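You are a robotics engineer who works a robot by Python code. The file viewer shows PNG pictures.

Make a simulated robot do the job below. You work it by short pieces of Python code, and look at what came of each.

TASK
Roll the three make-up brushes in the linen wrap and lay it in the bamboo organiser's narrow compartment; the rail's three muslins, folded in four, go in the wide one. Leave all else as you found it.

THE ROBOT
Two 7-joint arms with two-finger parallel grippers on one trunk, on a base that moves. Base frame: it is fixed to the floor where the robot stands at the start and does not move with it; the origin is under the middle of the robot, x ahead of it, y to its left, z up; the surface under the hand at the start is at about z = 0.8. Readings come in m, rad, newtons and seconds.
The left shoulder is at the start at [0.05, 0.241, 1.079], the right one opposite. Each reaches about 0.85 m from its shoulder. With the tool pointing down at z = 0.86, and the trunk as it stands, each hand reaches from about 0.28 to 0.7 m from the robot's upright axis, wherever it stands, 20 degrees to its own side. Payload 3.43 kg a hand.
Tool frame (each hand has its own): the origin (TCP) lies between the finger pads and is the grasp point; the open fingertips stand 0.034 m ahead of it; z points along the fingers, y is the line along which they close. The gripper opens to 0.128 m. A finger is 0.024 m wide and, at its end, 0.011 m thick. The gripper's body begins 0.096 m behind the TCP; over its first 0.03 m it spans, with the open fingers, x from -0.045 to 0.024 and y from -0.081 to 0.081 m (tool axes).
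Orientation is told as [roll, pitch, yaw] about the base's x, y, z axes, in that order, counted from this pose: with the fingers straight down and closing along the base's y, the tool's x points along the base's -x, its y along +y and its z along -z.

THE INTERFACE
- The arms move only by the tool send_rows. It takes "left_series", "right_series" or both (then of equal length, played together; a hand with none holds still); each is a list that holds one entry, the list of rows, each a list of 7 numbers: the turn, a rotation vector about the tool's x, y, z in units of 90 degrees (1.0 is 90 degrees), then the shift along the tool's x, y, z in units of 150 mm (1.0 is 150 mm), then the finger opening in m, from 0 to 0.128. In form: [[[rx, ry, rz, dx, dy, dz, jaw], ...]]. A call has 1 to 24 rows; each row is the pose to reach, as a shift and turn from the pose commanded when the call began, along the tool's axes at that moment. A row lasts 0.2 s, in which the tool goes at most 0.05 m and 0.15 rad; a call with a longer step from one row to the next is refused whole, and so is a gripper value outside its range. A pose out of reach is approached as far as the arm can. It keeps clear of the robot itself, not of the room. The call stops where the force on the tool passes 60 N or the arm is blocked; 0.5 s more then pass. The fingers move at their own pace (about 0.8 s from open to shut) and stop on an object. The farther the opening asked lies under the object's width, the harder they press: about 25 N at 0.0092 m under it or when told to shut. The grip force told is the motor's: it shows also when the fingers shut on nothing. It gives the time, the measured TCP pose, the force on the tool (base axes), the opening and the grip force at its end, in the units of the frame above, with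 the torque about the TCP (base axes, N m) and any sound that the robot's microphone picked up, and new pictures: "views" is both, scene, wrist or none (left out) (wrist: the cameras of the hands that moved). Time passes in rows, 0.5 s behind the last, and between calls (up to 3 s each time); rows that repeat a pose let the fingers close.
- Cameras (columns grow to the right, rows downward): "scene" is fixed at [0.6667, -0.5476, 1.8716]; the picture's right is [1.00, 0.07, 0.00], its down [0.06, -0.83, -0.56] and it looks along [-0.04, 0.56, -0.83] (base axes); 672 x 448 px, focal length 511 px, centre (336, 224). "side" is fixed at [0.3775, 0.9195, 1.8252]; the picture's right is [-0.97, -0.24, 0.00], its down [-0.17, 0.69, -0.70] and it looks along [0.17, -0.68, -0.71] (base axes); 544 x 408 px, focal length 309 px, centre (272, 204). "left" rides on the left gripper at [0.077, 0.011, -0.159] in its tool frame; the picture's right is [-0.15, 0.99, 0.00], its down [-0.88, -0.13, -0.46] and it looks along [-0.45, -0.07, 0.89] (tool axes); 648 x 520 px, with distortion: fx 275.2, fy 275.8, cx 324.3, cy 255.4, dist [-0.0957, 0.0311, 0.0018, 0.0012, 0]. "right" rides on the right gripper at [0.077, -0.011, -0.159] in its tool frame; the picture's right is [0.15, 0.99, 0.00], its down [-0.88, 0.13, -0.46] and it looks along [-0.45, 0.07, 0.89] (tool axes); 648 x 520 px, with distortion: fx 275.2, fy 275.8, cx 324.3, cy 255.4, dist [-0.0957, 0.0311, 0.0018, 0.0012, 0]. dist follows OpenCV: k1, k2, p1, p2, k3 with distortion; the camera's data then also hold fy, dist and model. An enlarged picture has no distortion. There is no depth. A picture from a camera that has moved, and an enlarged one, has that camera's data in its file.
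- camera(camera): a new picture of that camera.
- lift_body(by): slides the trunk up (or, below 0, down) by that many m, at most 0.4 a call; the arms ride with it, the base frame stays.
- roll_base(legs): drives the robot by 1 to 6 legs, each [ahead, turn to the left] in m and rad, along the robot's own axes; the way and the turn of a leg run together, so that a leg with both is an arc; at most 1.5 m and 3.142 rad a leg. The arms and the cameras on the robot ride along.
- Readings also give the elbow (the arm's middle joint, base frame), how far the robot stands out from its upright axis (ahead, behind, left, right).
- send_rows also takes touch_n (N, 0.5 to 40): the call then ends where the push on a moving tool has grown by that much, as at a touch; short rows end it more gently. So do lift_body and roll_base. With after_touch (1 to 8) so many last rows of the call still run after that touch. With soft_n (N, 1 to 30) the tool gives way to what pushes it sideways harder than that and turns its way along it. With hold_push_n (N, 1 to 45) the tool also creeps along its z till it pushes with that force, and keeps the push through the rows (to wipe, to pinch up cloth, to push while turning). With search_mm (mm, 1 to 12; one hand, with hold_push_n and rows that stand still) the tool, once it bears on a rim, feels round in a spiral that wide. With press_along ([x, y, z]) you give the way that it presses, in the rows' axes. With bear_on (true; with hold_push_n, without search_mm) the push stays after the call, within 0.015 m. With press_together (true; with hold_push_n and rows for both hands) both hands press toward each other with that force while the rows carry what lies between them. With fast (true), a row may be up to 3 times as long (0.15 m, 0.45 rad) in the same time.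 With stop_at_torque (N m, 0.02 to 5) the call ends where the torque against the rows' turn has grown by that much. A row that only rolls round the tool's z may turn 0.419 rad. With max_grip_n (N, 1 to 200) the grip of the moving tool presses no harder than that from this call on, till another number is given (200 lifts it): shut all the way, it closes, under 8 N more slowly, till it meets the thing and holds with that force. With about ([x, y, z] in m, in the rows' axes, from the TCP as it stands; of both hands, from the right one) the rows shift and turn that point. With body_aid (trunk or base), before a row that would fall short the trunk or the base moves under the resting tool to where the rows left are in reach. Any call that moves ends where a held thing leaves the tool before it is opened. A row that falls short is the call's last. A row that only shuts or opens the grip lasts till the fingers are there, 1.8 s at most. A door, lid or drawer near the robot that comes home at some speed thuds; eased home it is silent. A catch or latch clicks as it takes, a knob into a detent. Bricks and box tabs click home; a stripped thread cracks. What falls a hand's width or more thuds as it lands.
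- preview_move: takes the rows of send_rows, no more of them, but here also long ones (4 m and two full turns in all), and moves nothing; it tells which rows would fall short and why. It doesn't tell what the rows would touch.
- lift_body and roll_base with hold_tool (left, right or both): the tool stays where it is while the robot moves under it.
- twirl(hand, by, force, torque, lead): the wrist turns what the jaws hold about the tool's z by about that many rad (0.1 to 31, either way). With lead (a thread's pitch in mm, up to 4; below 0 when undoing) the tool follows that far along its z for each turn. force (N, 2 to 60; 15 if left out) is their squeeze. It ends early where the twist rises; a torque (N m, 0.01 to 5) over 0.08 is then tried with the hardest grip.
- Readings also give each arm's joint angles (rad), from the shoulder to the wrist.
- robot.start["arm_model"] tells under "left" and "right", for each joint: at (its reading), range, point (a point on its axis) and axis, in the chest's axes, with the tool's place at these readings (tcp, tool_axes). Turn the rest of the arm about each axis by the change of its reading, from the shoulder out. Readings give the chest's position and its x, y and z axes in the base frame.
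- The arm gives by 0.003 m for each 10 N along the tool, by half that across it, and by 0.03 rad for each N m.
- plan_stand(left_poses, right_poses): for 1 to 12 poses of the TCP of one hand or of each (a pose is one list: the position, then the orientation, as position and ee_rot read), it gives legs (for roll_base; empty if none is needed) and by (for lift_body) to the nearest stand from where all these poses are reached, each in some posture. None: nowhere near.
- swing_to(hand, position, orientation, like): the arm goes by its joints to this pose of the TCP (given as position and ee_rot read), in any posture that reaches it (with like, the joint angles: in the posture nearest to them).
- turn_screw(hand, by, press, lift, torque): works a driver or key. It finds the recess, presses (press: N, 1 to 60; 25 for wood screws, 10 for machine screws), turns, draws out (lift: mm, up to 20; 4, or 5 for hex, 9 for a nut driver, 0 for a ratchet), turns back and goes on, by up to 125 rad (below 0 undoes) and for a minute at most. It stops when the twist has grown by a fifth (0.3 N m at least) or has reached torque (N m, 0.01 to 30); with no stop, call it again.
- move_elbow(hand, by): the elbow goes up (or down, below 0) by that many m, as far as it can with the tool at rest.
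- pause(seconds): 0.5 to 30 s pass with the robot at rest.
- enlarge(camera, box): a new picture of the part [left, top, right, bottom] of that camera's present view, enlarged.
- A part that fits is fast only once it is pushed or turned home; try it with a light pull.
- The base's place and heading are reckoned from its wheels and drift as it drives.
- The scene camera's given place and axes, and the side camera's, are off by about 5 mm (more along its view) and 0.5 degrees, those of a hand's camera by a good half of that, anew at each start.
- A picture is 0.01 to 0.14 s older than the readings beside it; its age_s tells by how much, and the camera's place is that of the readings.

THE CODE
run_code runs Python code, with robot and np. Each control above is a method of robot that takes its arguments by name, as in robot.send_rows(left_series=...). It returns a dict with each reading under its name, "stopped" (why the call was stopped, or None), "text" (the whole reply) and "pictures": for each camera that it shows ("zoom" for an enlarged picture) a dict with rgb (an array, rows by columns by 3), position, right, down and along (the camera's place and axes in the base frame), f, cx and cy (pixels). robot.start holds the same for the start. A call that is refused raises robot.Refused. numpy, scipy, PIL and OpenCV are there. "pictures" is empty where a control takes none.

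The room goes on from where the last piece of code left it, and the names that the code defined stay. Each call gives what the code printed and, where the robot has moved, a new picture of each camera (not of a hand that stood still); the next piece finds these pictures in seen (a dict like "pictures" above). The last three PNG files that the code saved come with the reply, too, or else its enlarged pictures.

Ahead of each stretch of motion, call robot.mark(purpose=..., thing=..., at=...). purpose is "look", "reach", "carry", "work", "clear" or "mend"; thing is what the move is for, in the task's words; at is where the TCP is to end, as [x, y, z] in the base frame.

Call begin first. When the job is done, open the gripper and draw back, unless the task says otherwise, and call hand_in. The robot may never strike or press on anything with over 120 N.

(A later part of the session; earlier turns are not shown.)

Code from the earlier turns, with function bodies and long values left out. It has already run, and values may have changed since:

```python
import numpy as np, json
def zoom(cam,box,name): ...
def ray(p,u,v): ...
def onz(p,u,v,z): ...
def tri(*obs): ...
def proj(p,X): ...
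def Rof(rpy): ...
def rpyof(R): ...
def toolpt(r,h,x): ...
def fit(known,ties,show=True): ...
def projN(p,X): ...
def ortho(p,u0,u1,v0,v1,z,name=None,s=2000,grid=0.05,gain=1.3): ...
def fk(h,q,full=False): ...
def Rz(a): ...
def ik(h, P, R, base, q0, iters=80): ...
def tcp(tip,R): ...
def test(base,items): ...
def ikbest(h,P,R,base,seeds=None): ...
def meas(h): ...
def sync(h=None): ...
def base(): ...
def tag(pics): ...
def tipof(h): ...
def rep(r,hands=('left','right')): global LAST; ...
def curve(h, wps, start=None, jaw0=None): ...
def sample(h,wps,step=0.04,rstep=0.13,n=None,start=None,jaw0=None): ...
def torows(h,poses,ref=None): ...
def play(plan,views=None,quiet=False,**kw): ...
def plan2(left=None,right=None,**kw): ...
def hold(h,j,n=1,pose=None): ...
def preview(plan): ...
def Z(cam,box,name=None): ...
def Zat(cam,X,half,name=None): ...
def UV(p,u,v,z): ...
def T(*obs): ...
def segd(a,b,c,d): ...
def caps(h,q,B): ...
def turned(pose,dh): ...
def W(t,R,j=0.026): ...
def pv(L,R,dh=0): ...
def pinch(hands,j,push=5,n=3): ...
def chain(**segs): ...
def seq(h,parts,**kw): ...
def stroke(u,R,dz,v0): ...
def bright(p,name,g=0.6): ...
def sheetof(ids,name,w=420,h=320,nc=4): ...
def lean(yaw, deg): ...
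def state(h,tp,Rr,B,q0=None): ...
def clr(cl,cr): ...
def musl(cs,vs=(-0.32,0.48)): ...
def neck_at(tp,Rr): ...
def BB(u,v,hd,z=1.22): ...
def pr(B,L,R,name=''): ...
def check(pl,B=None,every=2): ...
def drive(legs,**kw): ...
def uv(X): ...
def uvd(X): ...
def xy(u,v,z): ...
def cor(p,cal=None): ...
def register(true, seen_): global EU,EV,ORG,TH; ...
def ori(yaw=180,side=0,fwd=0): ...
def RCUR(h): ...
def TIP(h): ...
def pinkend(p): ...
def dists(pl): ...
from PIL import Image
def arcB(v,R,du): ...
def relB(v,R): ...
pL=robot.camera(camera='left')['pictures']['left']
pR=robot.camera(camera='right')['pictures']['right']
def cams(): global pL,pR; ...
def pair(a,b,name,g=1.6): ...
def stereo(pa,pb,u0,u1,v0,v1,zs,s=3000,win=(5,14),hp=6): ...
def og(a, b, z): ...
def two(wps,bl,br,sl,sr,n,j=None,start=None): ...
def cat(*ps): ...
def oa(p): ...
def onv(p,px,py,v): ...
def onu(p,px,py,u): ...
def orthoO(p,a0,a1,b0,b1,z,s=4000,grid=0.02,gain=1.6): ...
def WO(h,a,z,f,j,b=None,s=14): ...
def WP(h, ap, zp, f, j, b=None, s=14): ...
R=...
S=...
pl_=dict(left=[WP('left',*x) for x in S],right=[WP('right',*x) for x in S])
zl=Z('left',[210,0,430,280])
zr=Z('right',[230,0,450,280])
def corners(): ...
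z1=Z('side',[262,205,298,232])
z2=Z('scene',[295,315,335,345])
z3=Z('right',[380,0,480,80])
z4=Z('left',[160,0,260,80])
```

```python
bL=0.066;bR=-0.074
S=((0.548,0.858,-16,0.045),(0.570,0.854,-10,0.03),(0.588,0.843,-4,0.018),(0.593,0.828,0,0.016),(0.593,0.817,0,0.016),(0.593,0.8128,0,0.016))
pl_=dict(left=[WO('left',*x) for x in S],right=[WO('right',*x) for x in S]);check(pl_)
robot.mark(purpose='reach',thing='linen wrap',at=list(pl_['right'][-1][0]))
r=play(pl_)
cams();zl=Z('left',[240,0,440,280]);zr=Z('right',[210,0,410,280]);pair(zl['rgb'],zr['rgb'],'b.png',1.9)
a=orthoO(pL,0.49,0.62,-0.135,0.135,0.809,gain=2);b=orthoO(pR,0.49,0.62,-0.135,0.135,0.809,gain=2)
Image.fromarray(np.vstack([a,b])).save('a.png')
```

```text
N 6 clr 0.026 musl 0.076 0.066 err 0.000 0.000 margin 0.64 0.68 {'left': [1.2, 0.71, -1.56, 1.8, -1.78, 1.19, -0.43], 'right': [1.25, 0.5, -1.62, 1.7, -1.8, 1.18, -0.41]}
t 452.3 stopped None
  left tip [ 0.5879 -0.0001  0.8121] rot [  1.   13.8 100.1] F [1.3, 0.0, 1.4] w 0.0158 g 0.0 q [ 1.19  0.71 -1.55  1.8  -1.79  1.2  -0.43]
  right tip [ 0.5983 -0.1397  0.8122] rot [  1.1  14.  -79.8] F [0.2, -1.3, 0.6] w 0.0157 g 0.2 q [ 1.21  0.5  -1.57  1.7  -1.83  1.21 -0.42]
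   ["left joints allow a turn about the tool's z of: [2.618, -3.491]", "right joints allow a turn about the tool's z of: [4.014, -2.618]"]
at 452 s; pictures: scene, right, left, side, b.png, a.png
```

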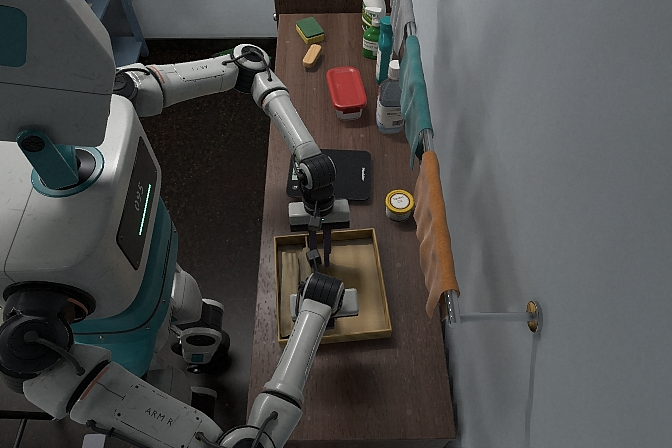

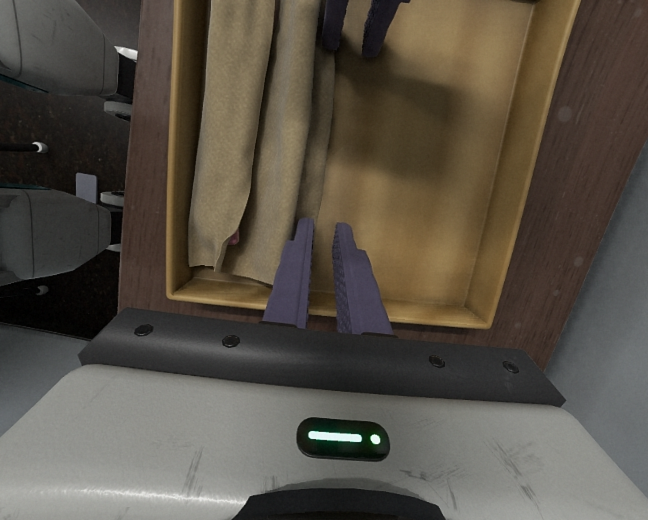

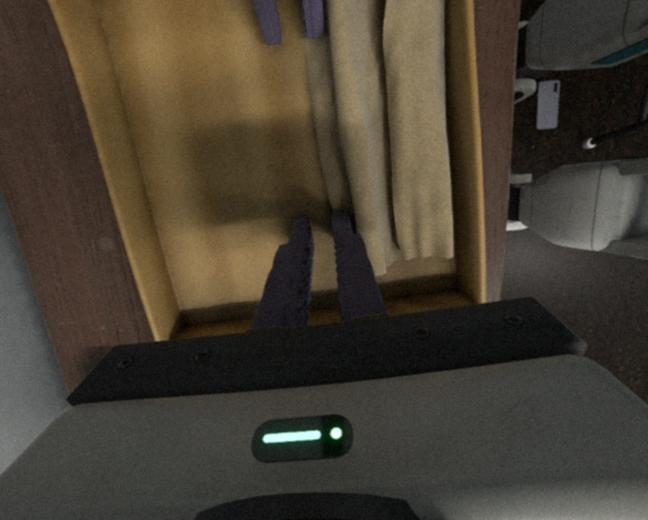

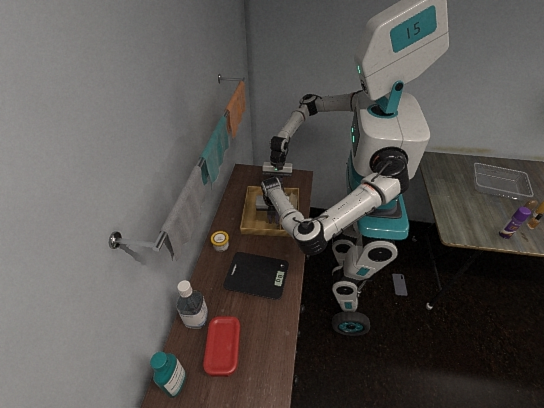

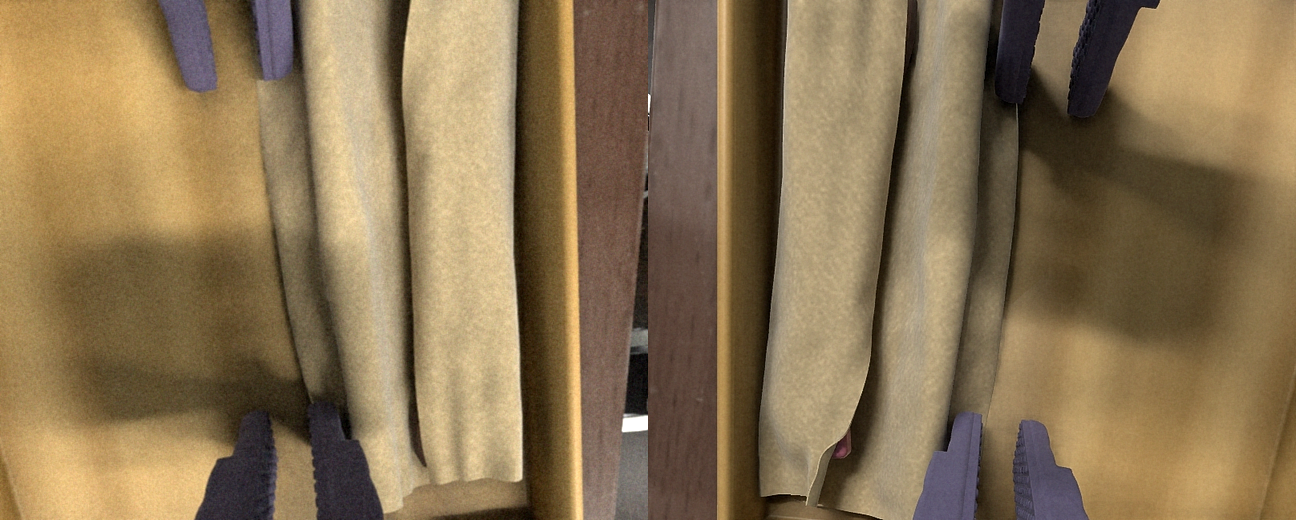

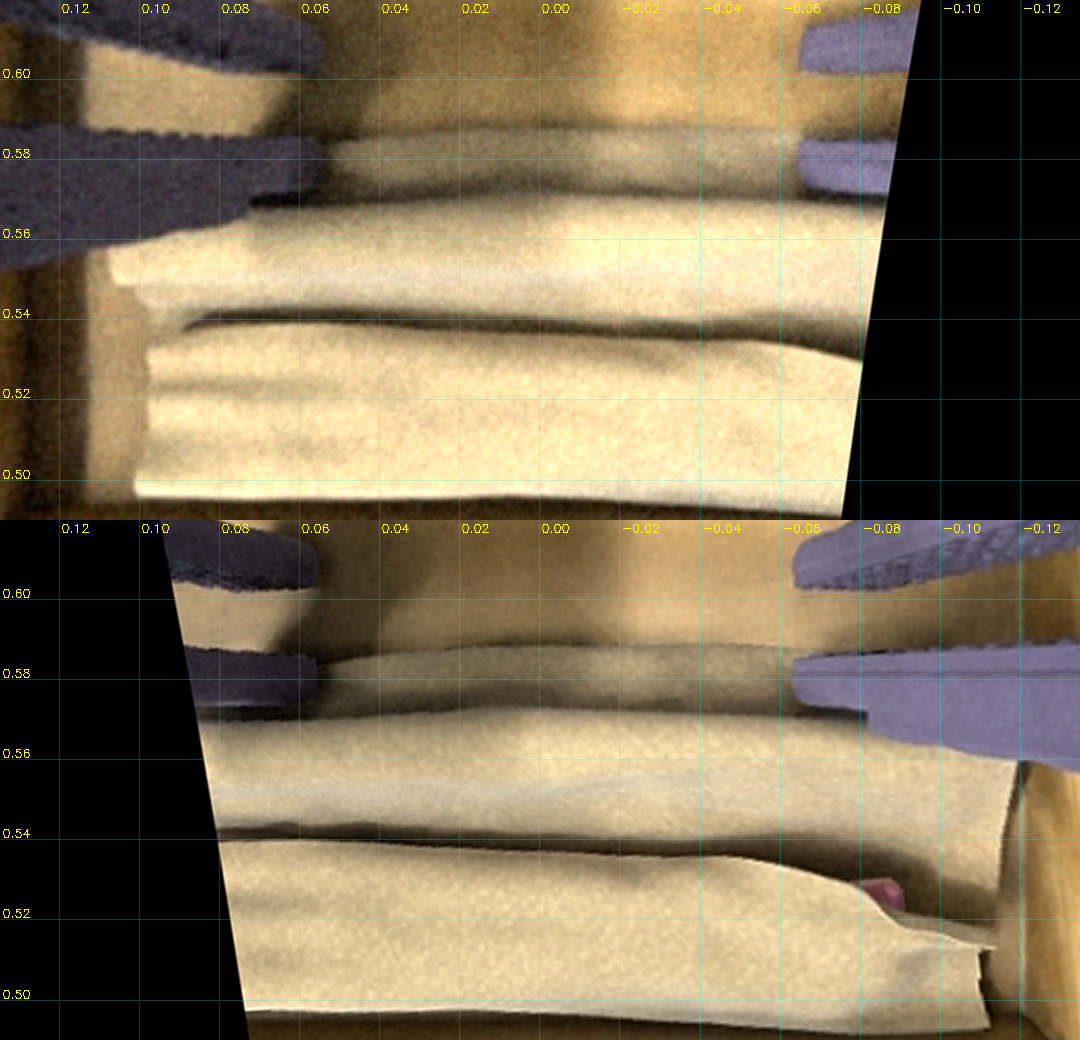

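```python
pl_={h:[WO(h,0.593+d,0.8122,0,0.016) for d in (0,0,0.004,0.008,0.012,0.0155 if h=='left' else 0.013)] for h in ('left','right')}
robot.mark(purpose='work',thing='linen wrap',at=list(pl_['right'][-1][0]))
r=play(pl_,hold_push_n=3)
S=((0.606,0.819,0,0.016),(0.596,0.824,0,0.017),(0.590,0.821,0,0.017))
r=play({h:[WO(h,*x) for x in S] for h in ('left','right')})
cams();zl=Z('left',[240,0,440,280]);zr=Z('right',[210,0,410,280]);pair(zl['rgb'],zr['rgb'],'b.png',1.9)
a=orthoO(pL,0.49,0.62,-0.135,0.135,0.809,gain=2);b=orthoO(pR,0.49,0.62,-0.135,0.135,0.809,gain=2)
Image.fromarray(np.vstack([a,b])).save('a.png');Image.fromarray(corners()).save('c.png')
```

```text
t 454.1 stopped None
  left tip [0.603  0.0003 0.8103] rot [  1.1  13.8 100.1] F [-1.1, 0.3, 1.8] w 0.0158 g 0.0 q [ 1.19  0.68 -1.54  1.73 -1.77  1.2  -0.48]
  right tip [ 0.6111 -0.1381  0.8087] rot [  1.   14.  -79.9] F [-0.6, -1.5, 1.6] w 0.0158 g 0.7 q [ 1.21  0.48 -1.57  1.64 -1.81  1.21 -0.46]
   ["left joints allow a turn about the tool's z of: [2.443, -3.491]", "right joints allow a turn about the tool's z of: [4.014, -2.443]"]
  resync left [ 0.     -0.0007 -0.0019]
  resync right [-0.0004  0.0007 -0.0035]
t 455.2 stopped None
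  left tip [0.5848 0.     0.8203] rot [  1.   13.8 100.1] F [0.0, -0.3, 1.0] w 0.0158 g 0.0 q [ 1.2   0.72 -1.54  1.83 -1.78  1.22 -0.42]
  right tip [ 0.5962 -0.1399  0.82  ] rot [  1.2  14.  -79.9] F [0.8, -0.1, -0.2] w 0.0157 g 0.1 q [ 1.22  0.51 -1.56  1.72 -1.83  1.23 -0.41]
   ["left joints allow a turn about the tool's z of: [2.618, -3.491]", "right joints allow a turn about the tool's z of: [3.491, -2.618]"]
at 455 s; pictures: scene, right, left, side, b.png, a.png, c.png
```

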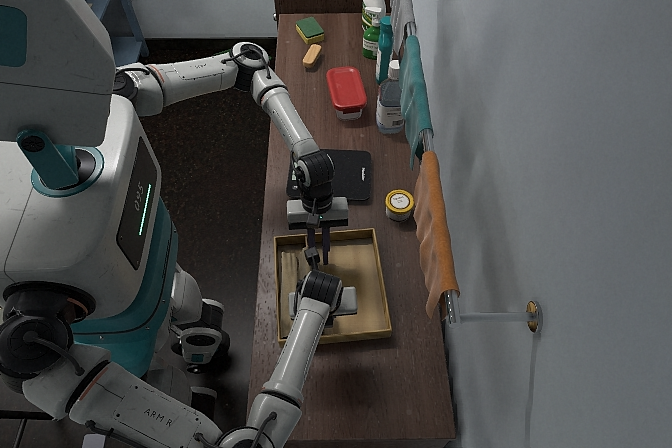

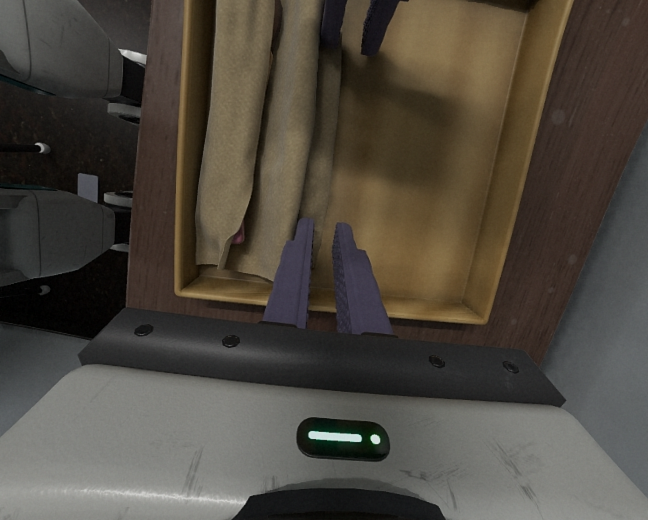

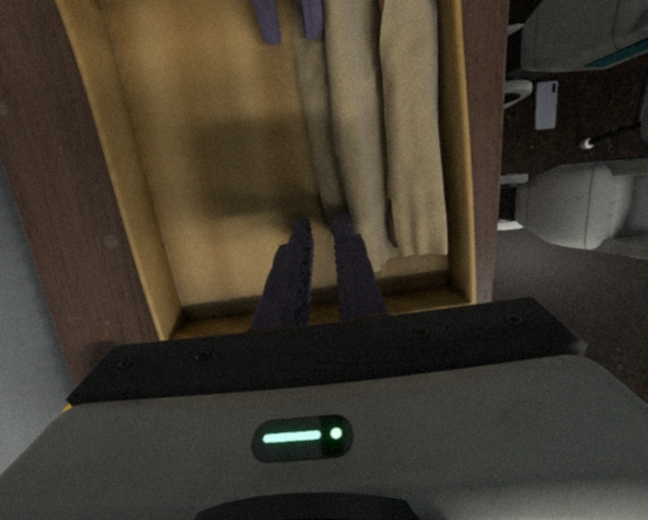

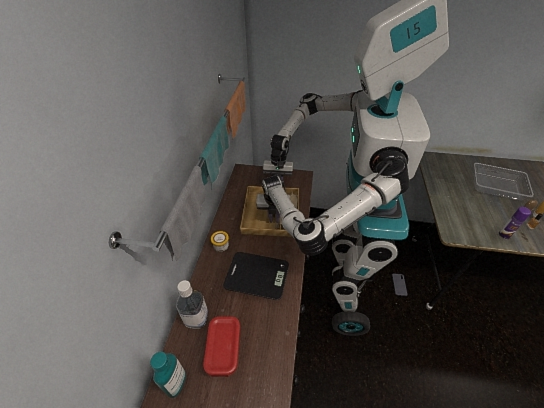

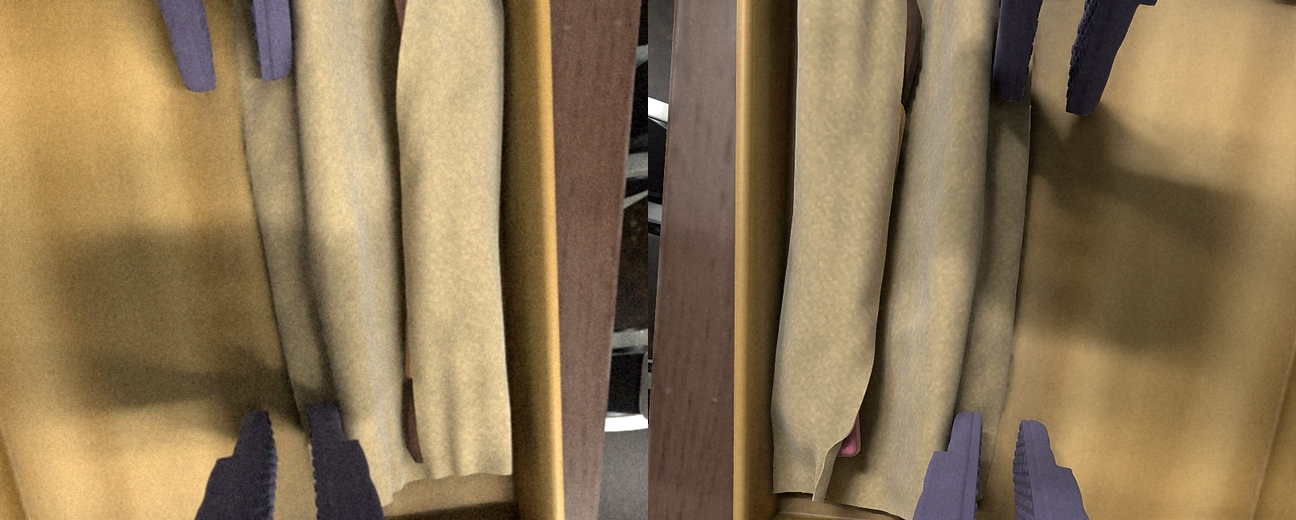

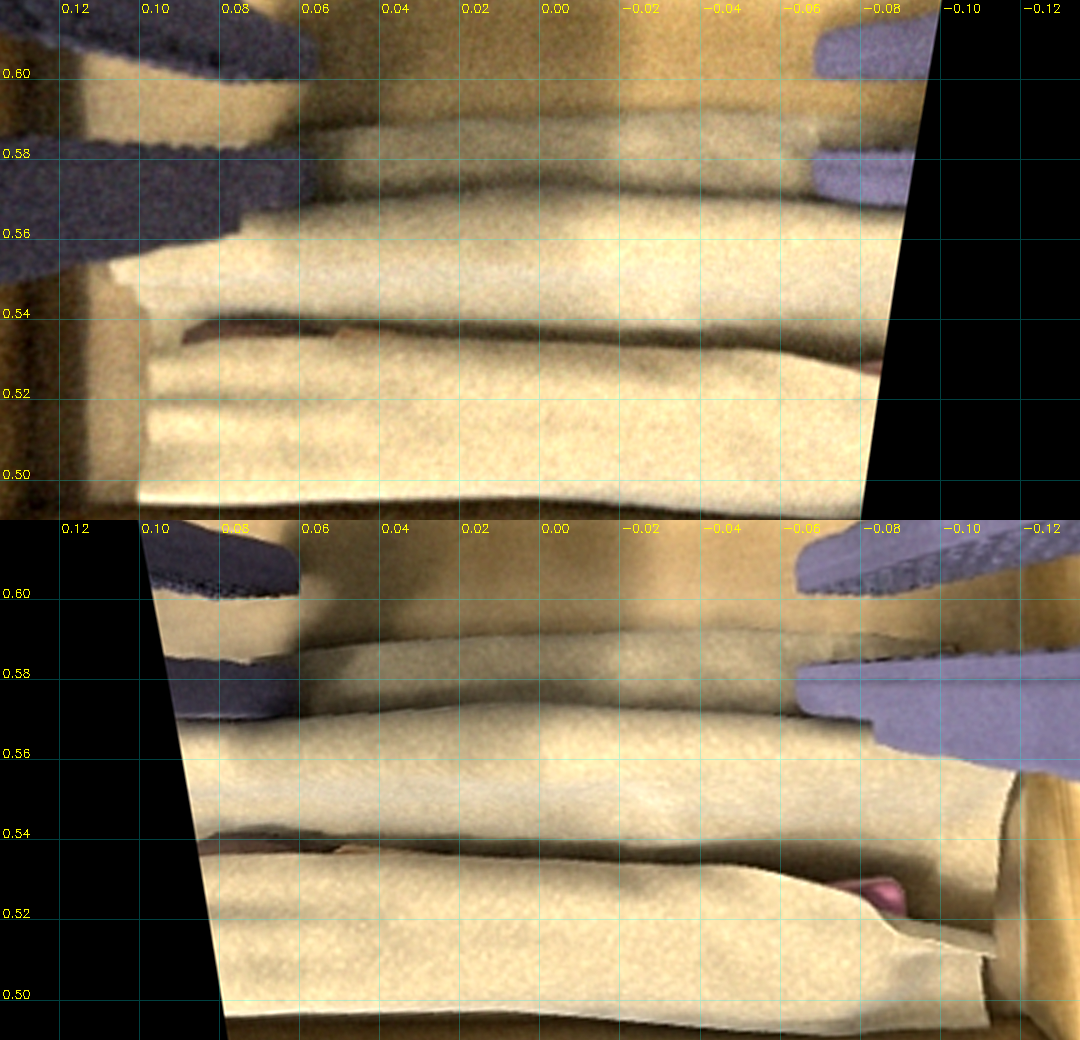

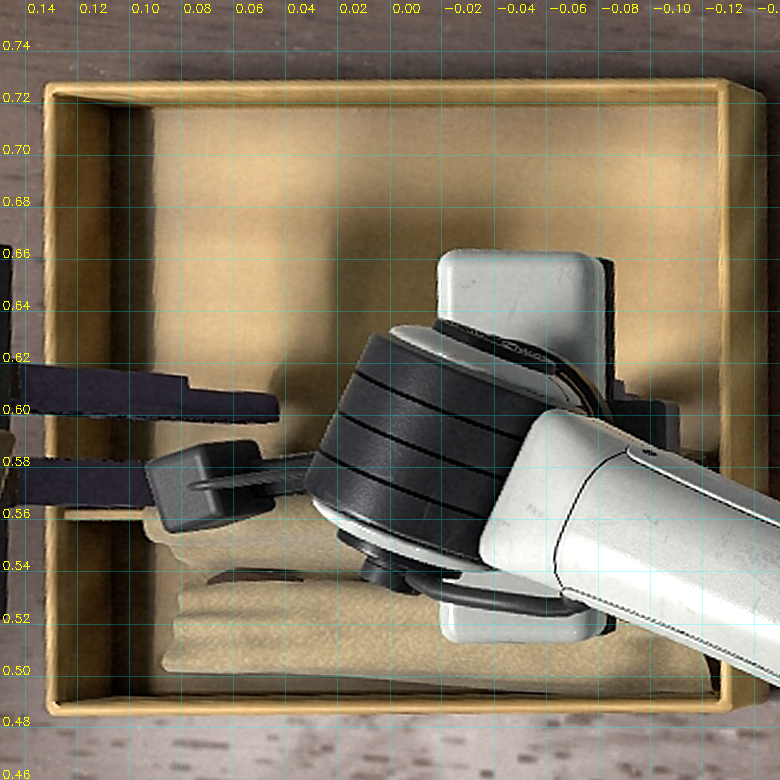

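```python
bL=0.056;bR=-0.078
S=((0.589,0.820,-5,0.019),(0.588,0.8145,-8,0.019),(0.5875,0.8115,-8,0.019))
pl_={h:[WO(h,*x) for x in S] for h in ('left','right')};check(pl_)
robot.mark(purpose='reach',thing='linen wrap',at=list(pl_['right'][-1][0]))
r=play(pl_,quiet=True)
r=pinch(['left','right'],0.019,push=3,n=2)
cams();zl=Z('left',[240,0,440,280]);zr=Z('right',[210,0,410,280]);pair(zl['rgb'],zr['rgb'],'b.png',1.9)
zl2=Z('left',[270,0,370,80]);zr2=Z('right',[290,0,390,80]);pair(zl2['rgb'],zr2['rgb'],'a.png',2.0)
```

```text
N 3 clr 0.023 musl 0.093 0.085 err 0.000 0.000 margin 0.75 0.77 {'left': [1.23, 0.62, -1.58, 1.65, -1.61, 1.26, -0.54], 'right': [1.25, 0.47, -1.61, 1.57, -1.62, 1.24, -0.57]}
t 456.1 stopped None
   ["left joints allow a turn about the tool's z of: [2.443, -3.491]", "right joints allow a turn about the tool's z of: [3.491, -2.443]"]
t 457.9 stopped None
  left tip [ 0.5825 -0.0102  0.8102] rot [  9.1  13.5 100.1] F [0.7, 0.1, 1.7] w 0.0 g 19.8 q [ 1.19  0.62 -1.53  1.65 -1.64  1.28 -0.55]
  right tip [ 0.593  -0.1423  0.8106] rot [ -6.8  14.9 -79.9] F [-0.4, -0.9, 3.7] w 0.0013 g 24.8 q [ 1.2   0.46 -1.54  1.56 -1.66  1.27 -0.57]
   ['left_mean force: [1.24, 0.24, 2.05]', 'right_mean force: [-0.03, -0.72, 2.46]', "left joints allow a turn about the tool's z of: [2.443, -3.491]", "right joints allow a turn about the tool's z of: [3.491, -2.443]"]
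  resync left [-0.0005  0.0006 -0.0014]
  resync right [-0.0006  0.0018 -0.001 ]
at 458 s; pictures: scene, right, left, side, b.png, a.png
```

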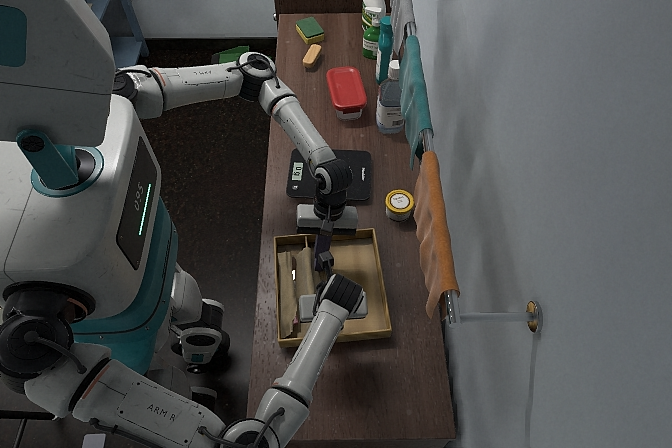

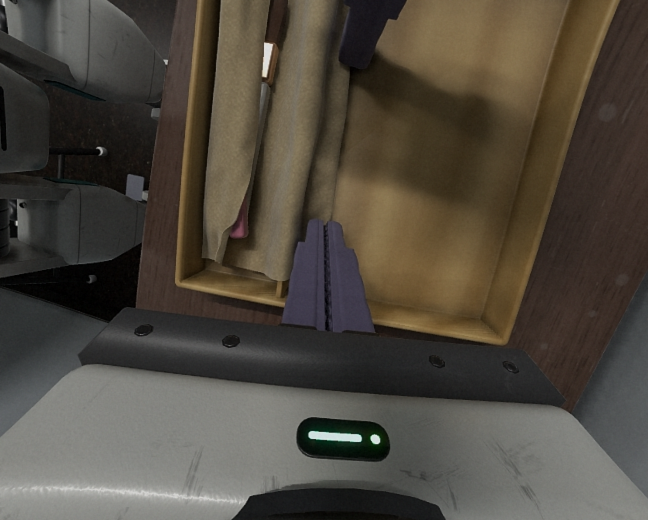

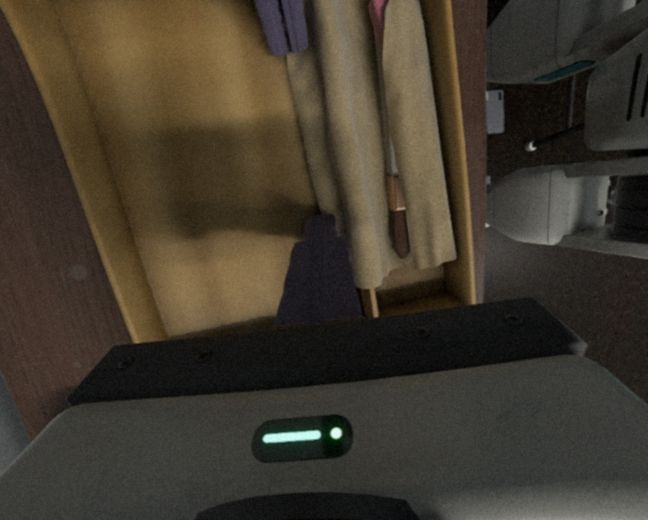

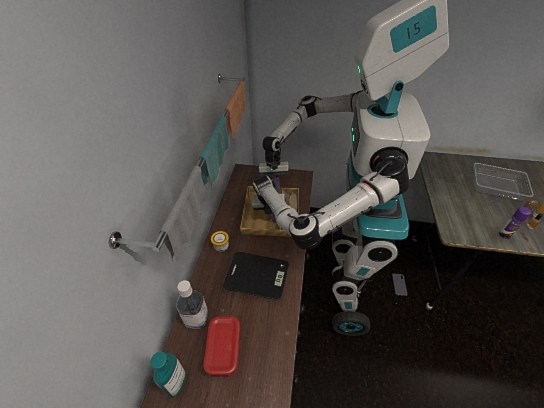

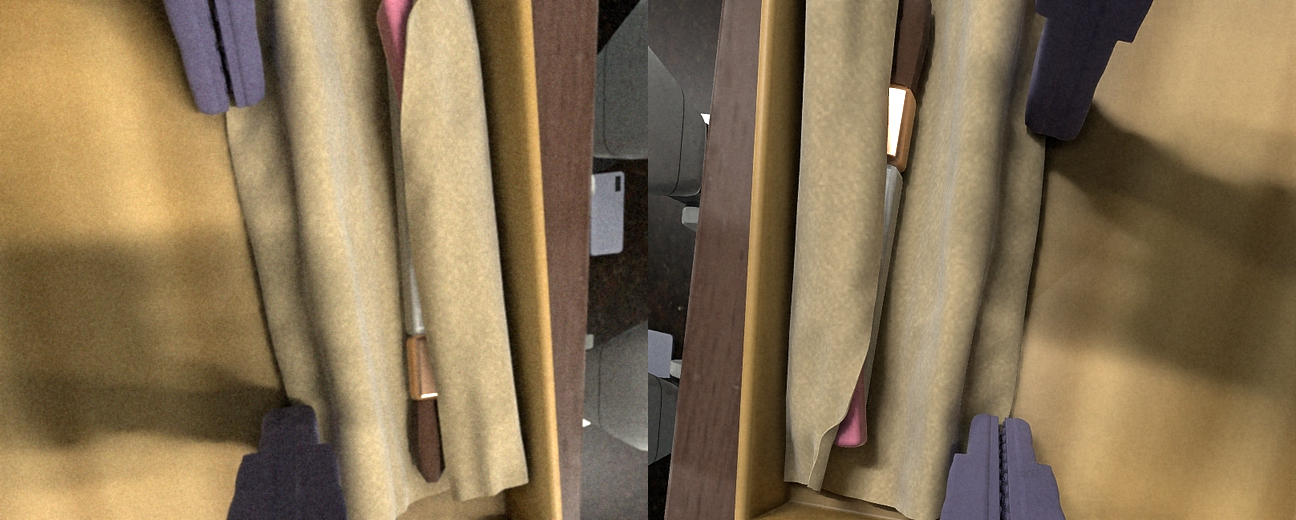

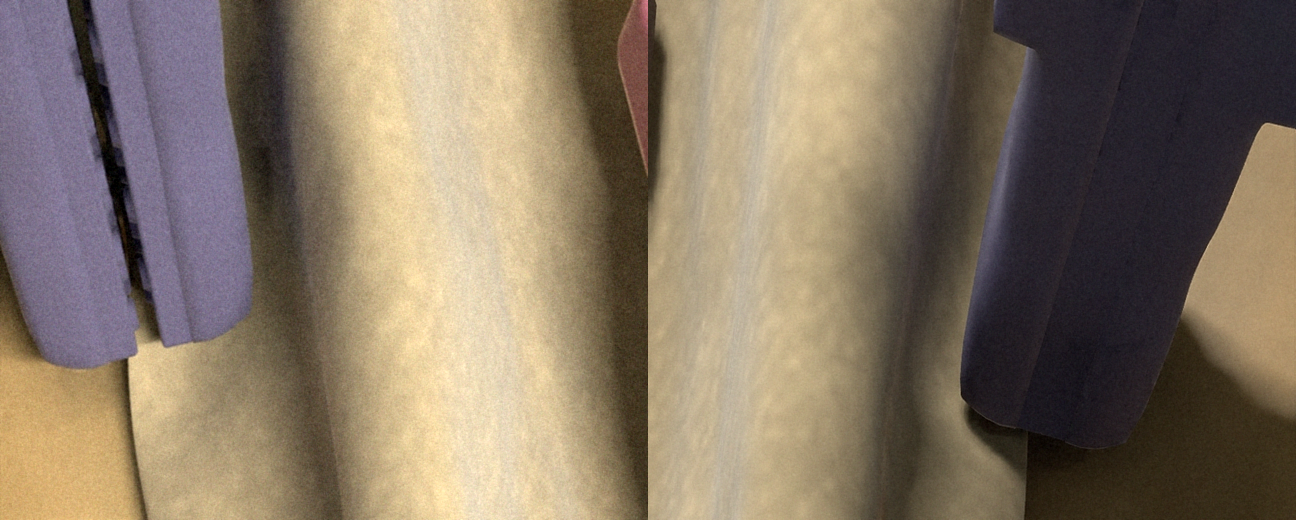

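```python
a=orthoO(pL,0.48,0.61,-0.135,0.135,0.827,gain=2);b=orthoO(pR,0.48,0.61,-0.135,0.135,0.827,gain=2)
Image.fromarray(np.vstack([a,b])).save('a.png')
zs=Z('scene',[262,235,332,345]);Image.fromarray(orthoO(zs,0.48,0.61,-0.135,0.135,0.827,gain=2)).save('b.png')
z1=Z('side',[262,200,302,232],'c.png')
```

```text
at 458 s; pictures: a.png, b.png, c.png
```

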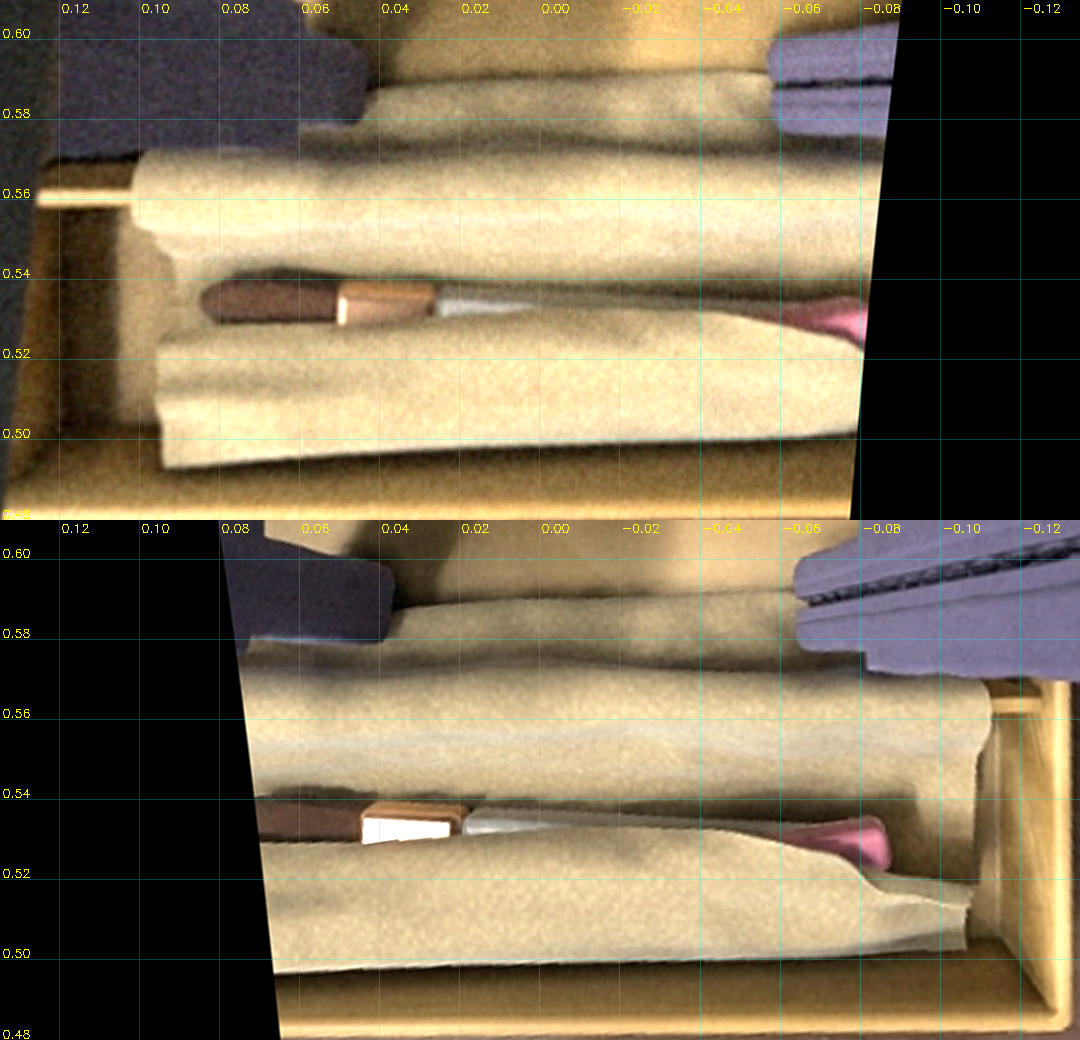

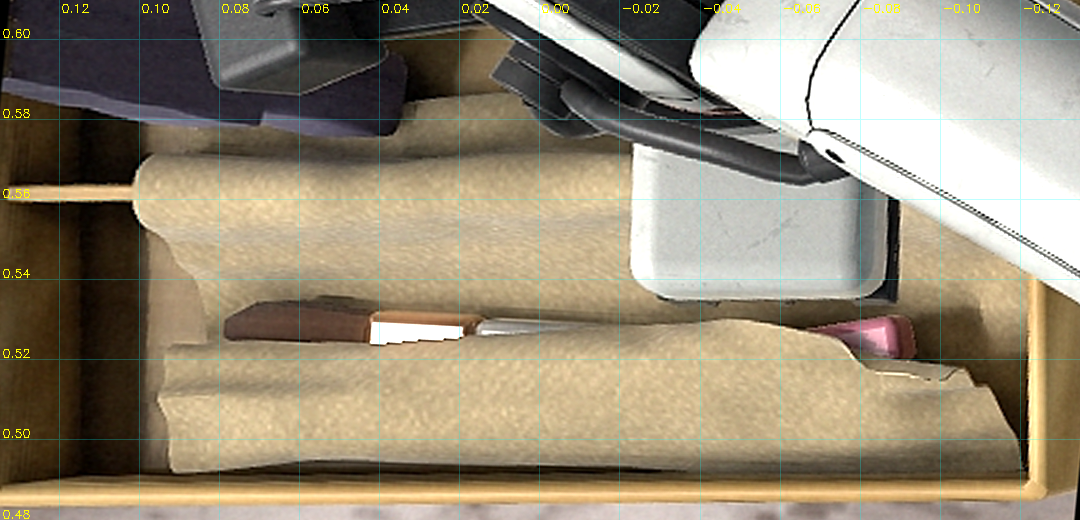

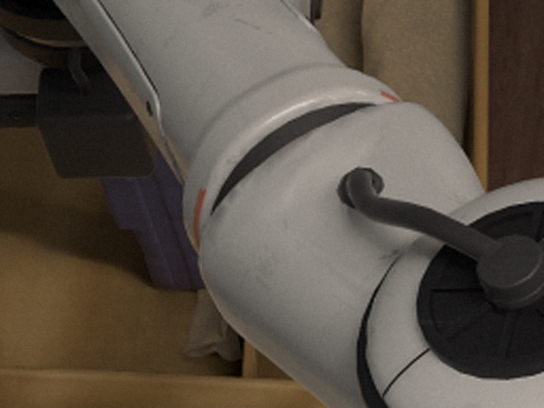

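```python
L=[WO('left',0.589,0.816,-8,0.016),WO('left',0.592,0.828,-6,0.022),WO('left',0.594,0.842,-3,0.026),WO('left',0.594,0.85,0,0.026)]
R=[WO('right',0.5875,0.8115,-8,0),WO('right',0.590,0.8135,-7,0),WO('right',0.596,0.818,-5,0),WO('right',0.601,0.825,-2,0),WO('right',0.604,0.830,0,0)]
pl_=dict(left=L,right=R);check(pl_)
robot.mark(purpose='work',thing='linen wrap',at=list(R[-1][0]))
r=play(pl_)
cams();zl=Z('left',[240,0,440,280]);zr=Z('right',[190,0,390,280]);pair(zl['rgb'],zr['rgb'],'b.png',1.9)
zl2=Z('left',[250,0,380,105]);zr2=Z('right',[270,0,400,105]);pair(zl2['rgb'],zr2['rgb'],'a.png',2.0)
z1=Z('side',[262,200,302,232]);z2=Z('scene',[295,240,335,275]);pair(z1['rgb'],z2['rgb'],'c.png',2.2)
```

```text
N 5 clr 0.023 musl 0.089 0.084 err 0.000 0.000 margin 0.68 0.77 {'left': [1.3, 0.7, -1.58, 1.84, -1.71, 1.23, -0.39], 'right': [1.29, 0.5, -1.61, 1.69, -1.75, 1.2, -0.44]}
t 459.4 stopped None
  left tip [ 0.5902 -0.0105  0.8516] rot [  1.1  14.  100. ] F [0.5, 0.2, 0.8] w 0.0257 g 0.1 q [ 1.25  0.7  -1.51  1.84 -1.73  1.28 -0.4 ]
  right tip [ 0.61   -0.1447  0.8305] rot [  1.2  13.6 -79.9] F [0.6, -1.0, -1.9] w 0.0013 g 25.7 q [ 1.24  0.5  -1.55  1.69 -1.79  1.25 -0.44]
   ["left joints allow a turn about the tool's z of: [2.618, -3.491]", "right joints allow a turn about the tool's z of: [3.491, -2.443]"]
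at 459 s; pictures: scene, right, left, side, b.png, a.png, c.png
```

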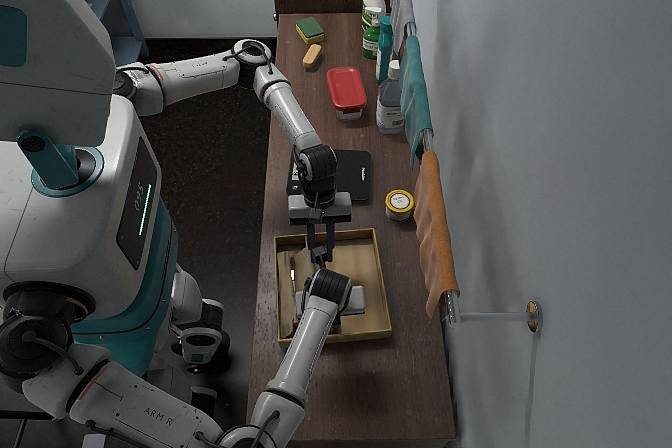

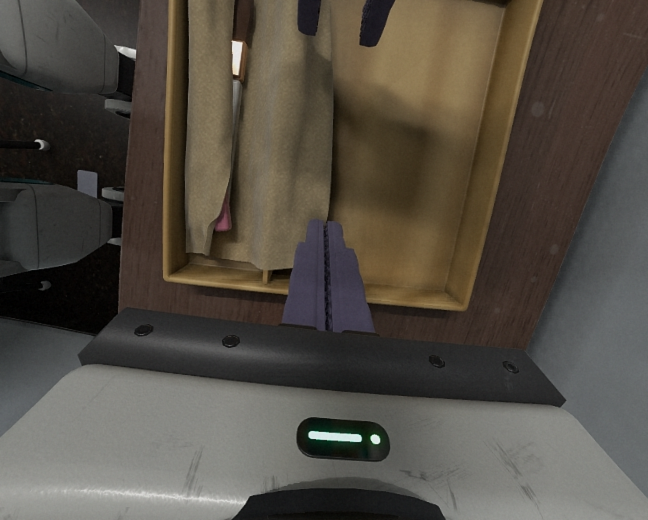

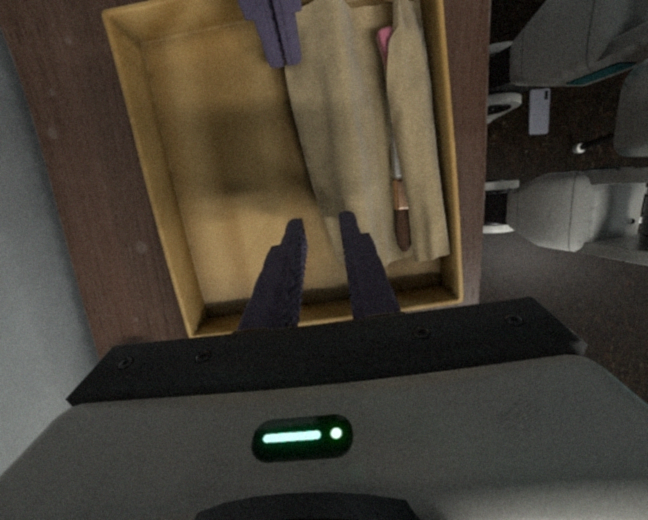

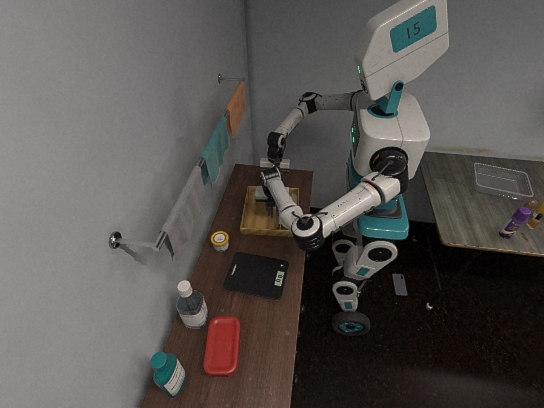

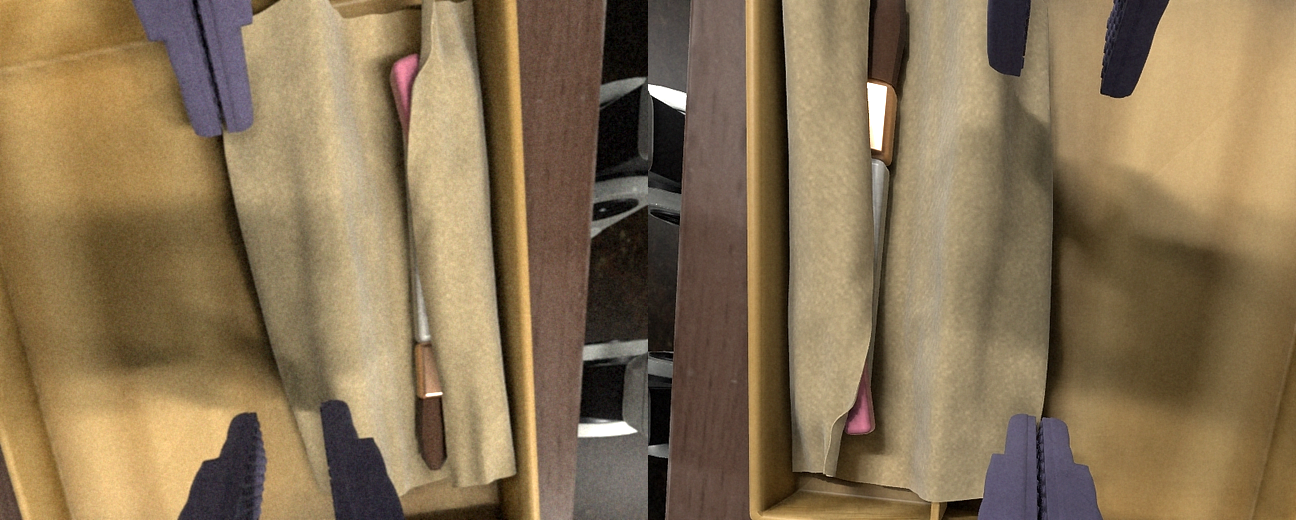

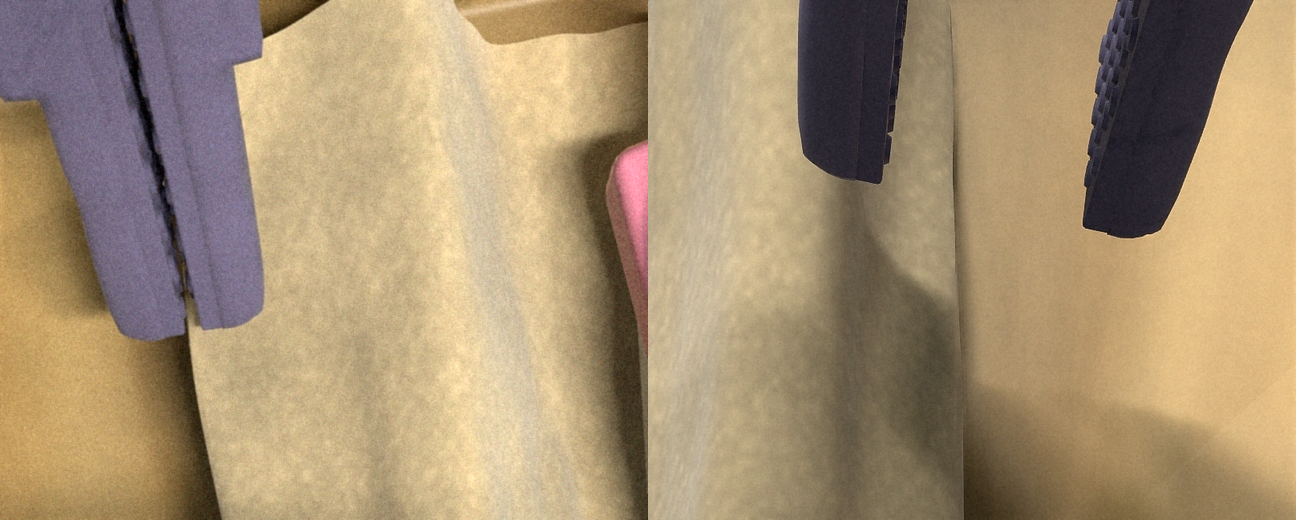

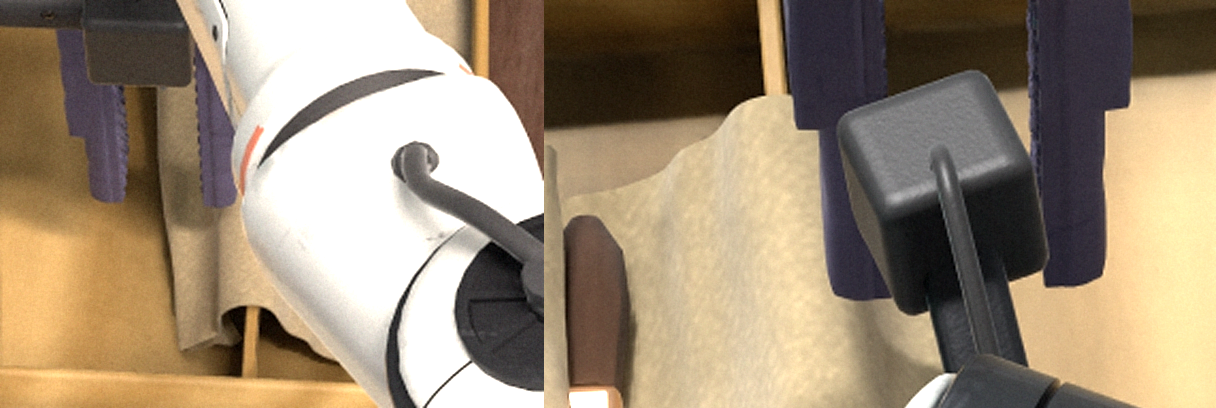

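```python
R=[WO('right',*x) for x in ((0.603,0.84,0,0),(0.598,0.853,0,0),(0.590,0.863,0,0),(0.584,0.868,0,0))]
L=[WO('left',*x) for x in ((0.592,0.858,0,0.03),(0.588,0.866,0,0.034),(0.586,0.87,0,0.036),(0.585,0.872,0,0.036))]
pl_=dict(left=L,right=R);check(pl_)
robot.mark(purpose='work',thing='linen wrap',at=list(R[-1][0]))
r=play(pl_)
cams();zl=Z('left',[240,0,440,280]);zr=Z('right',[210,0,410,280]);pair(zl['rgb'],zr['rgb'],'b.png',1.9)
z1=Z('side',[258,195,302,232]);z2=Z('scene',[285,240,345,285]);pair(z1['rgb'],z2['rgb'],'c.png',2.2)
a=orthoO(pL,0.48,0.62,-0.135,0.135,0.84,gain=2);b=orthoO(pR,0.48,0.62,-0.135,0.135,0.84,gain=2)
Image.fromarray(np.vstack([a,b])).save('a.png')
```

```text
N 4 clr 0.024 musl 0.101 0.087 err 0.000 0.000 margin 0.62 0.70 {'left': [1.35, 0.72, -1.58, 1.9, -1.67, 1.26, -0.35], 'right': [1.38, 0.54, -1.62, 1.82, -1.7, 1.23, -0.35]}
t 460.4 stopped None
  left tip [ 0.5807 -0.0115  0.8732] rot [ 1.  14.1 99.9] F [-0.7, 0.3, 1.2] w 0.0356 g 0.0 q [ 1.28  0.72 -1.49  1.9  -1.71  1.31 -0.36]
  right tip [ 0.591  -0.1463  0.8683] rot [  1.3  13.6 -79.8] F [1.3, -1.9, -1.1] w 0.0013 g 25.4 q [ 1.29  0.54 -1.52  1.82 -1.76  1.31 -0.36]
   ["left joints allow a turn about the tool's z of: [2.618, -3.316]", "right joints allow a turn about the tool's z of: [3.665, -2.618]"]
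at 460 s; pictures: scene, right, left, side, b.png, c.png, a.png
```

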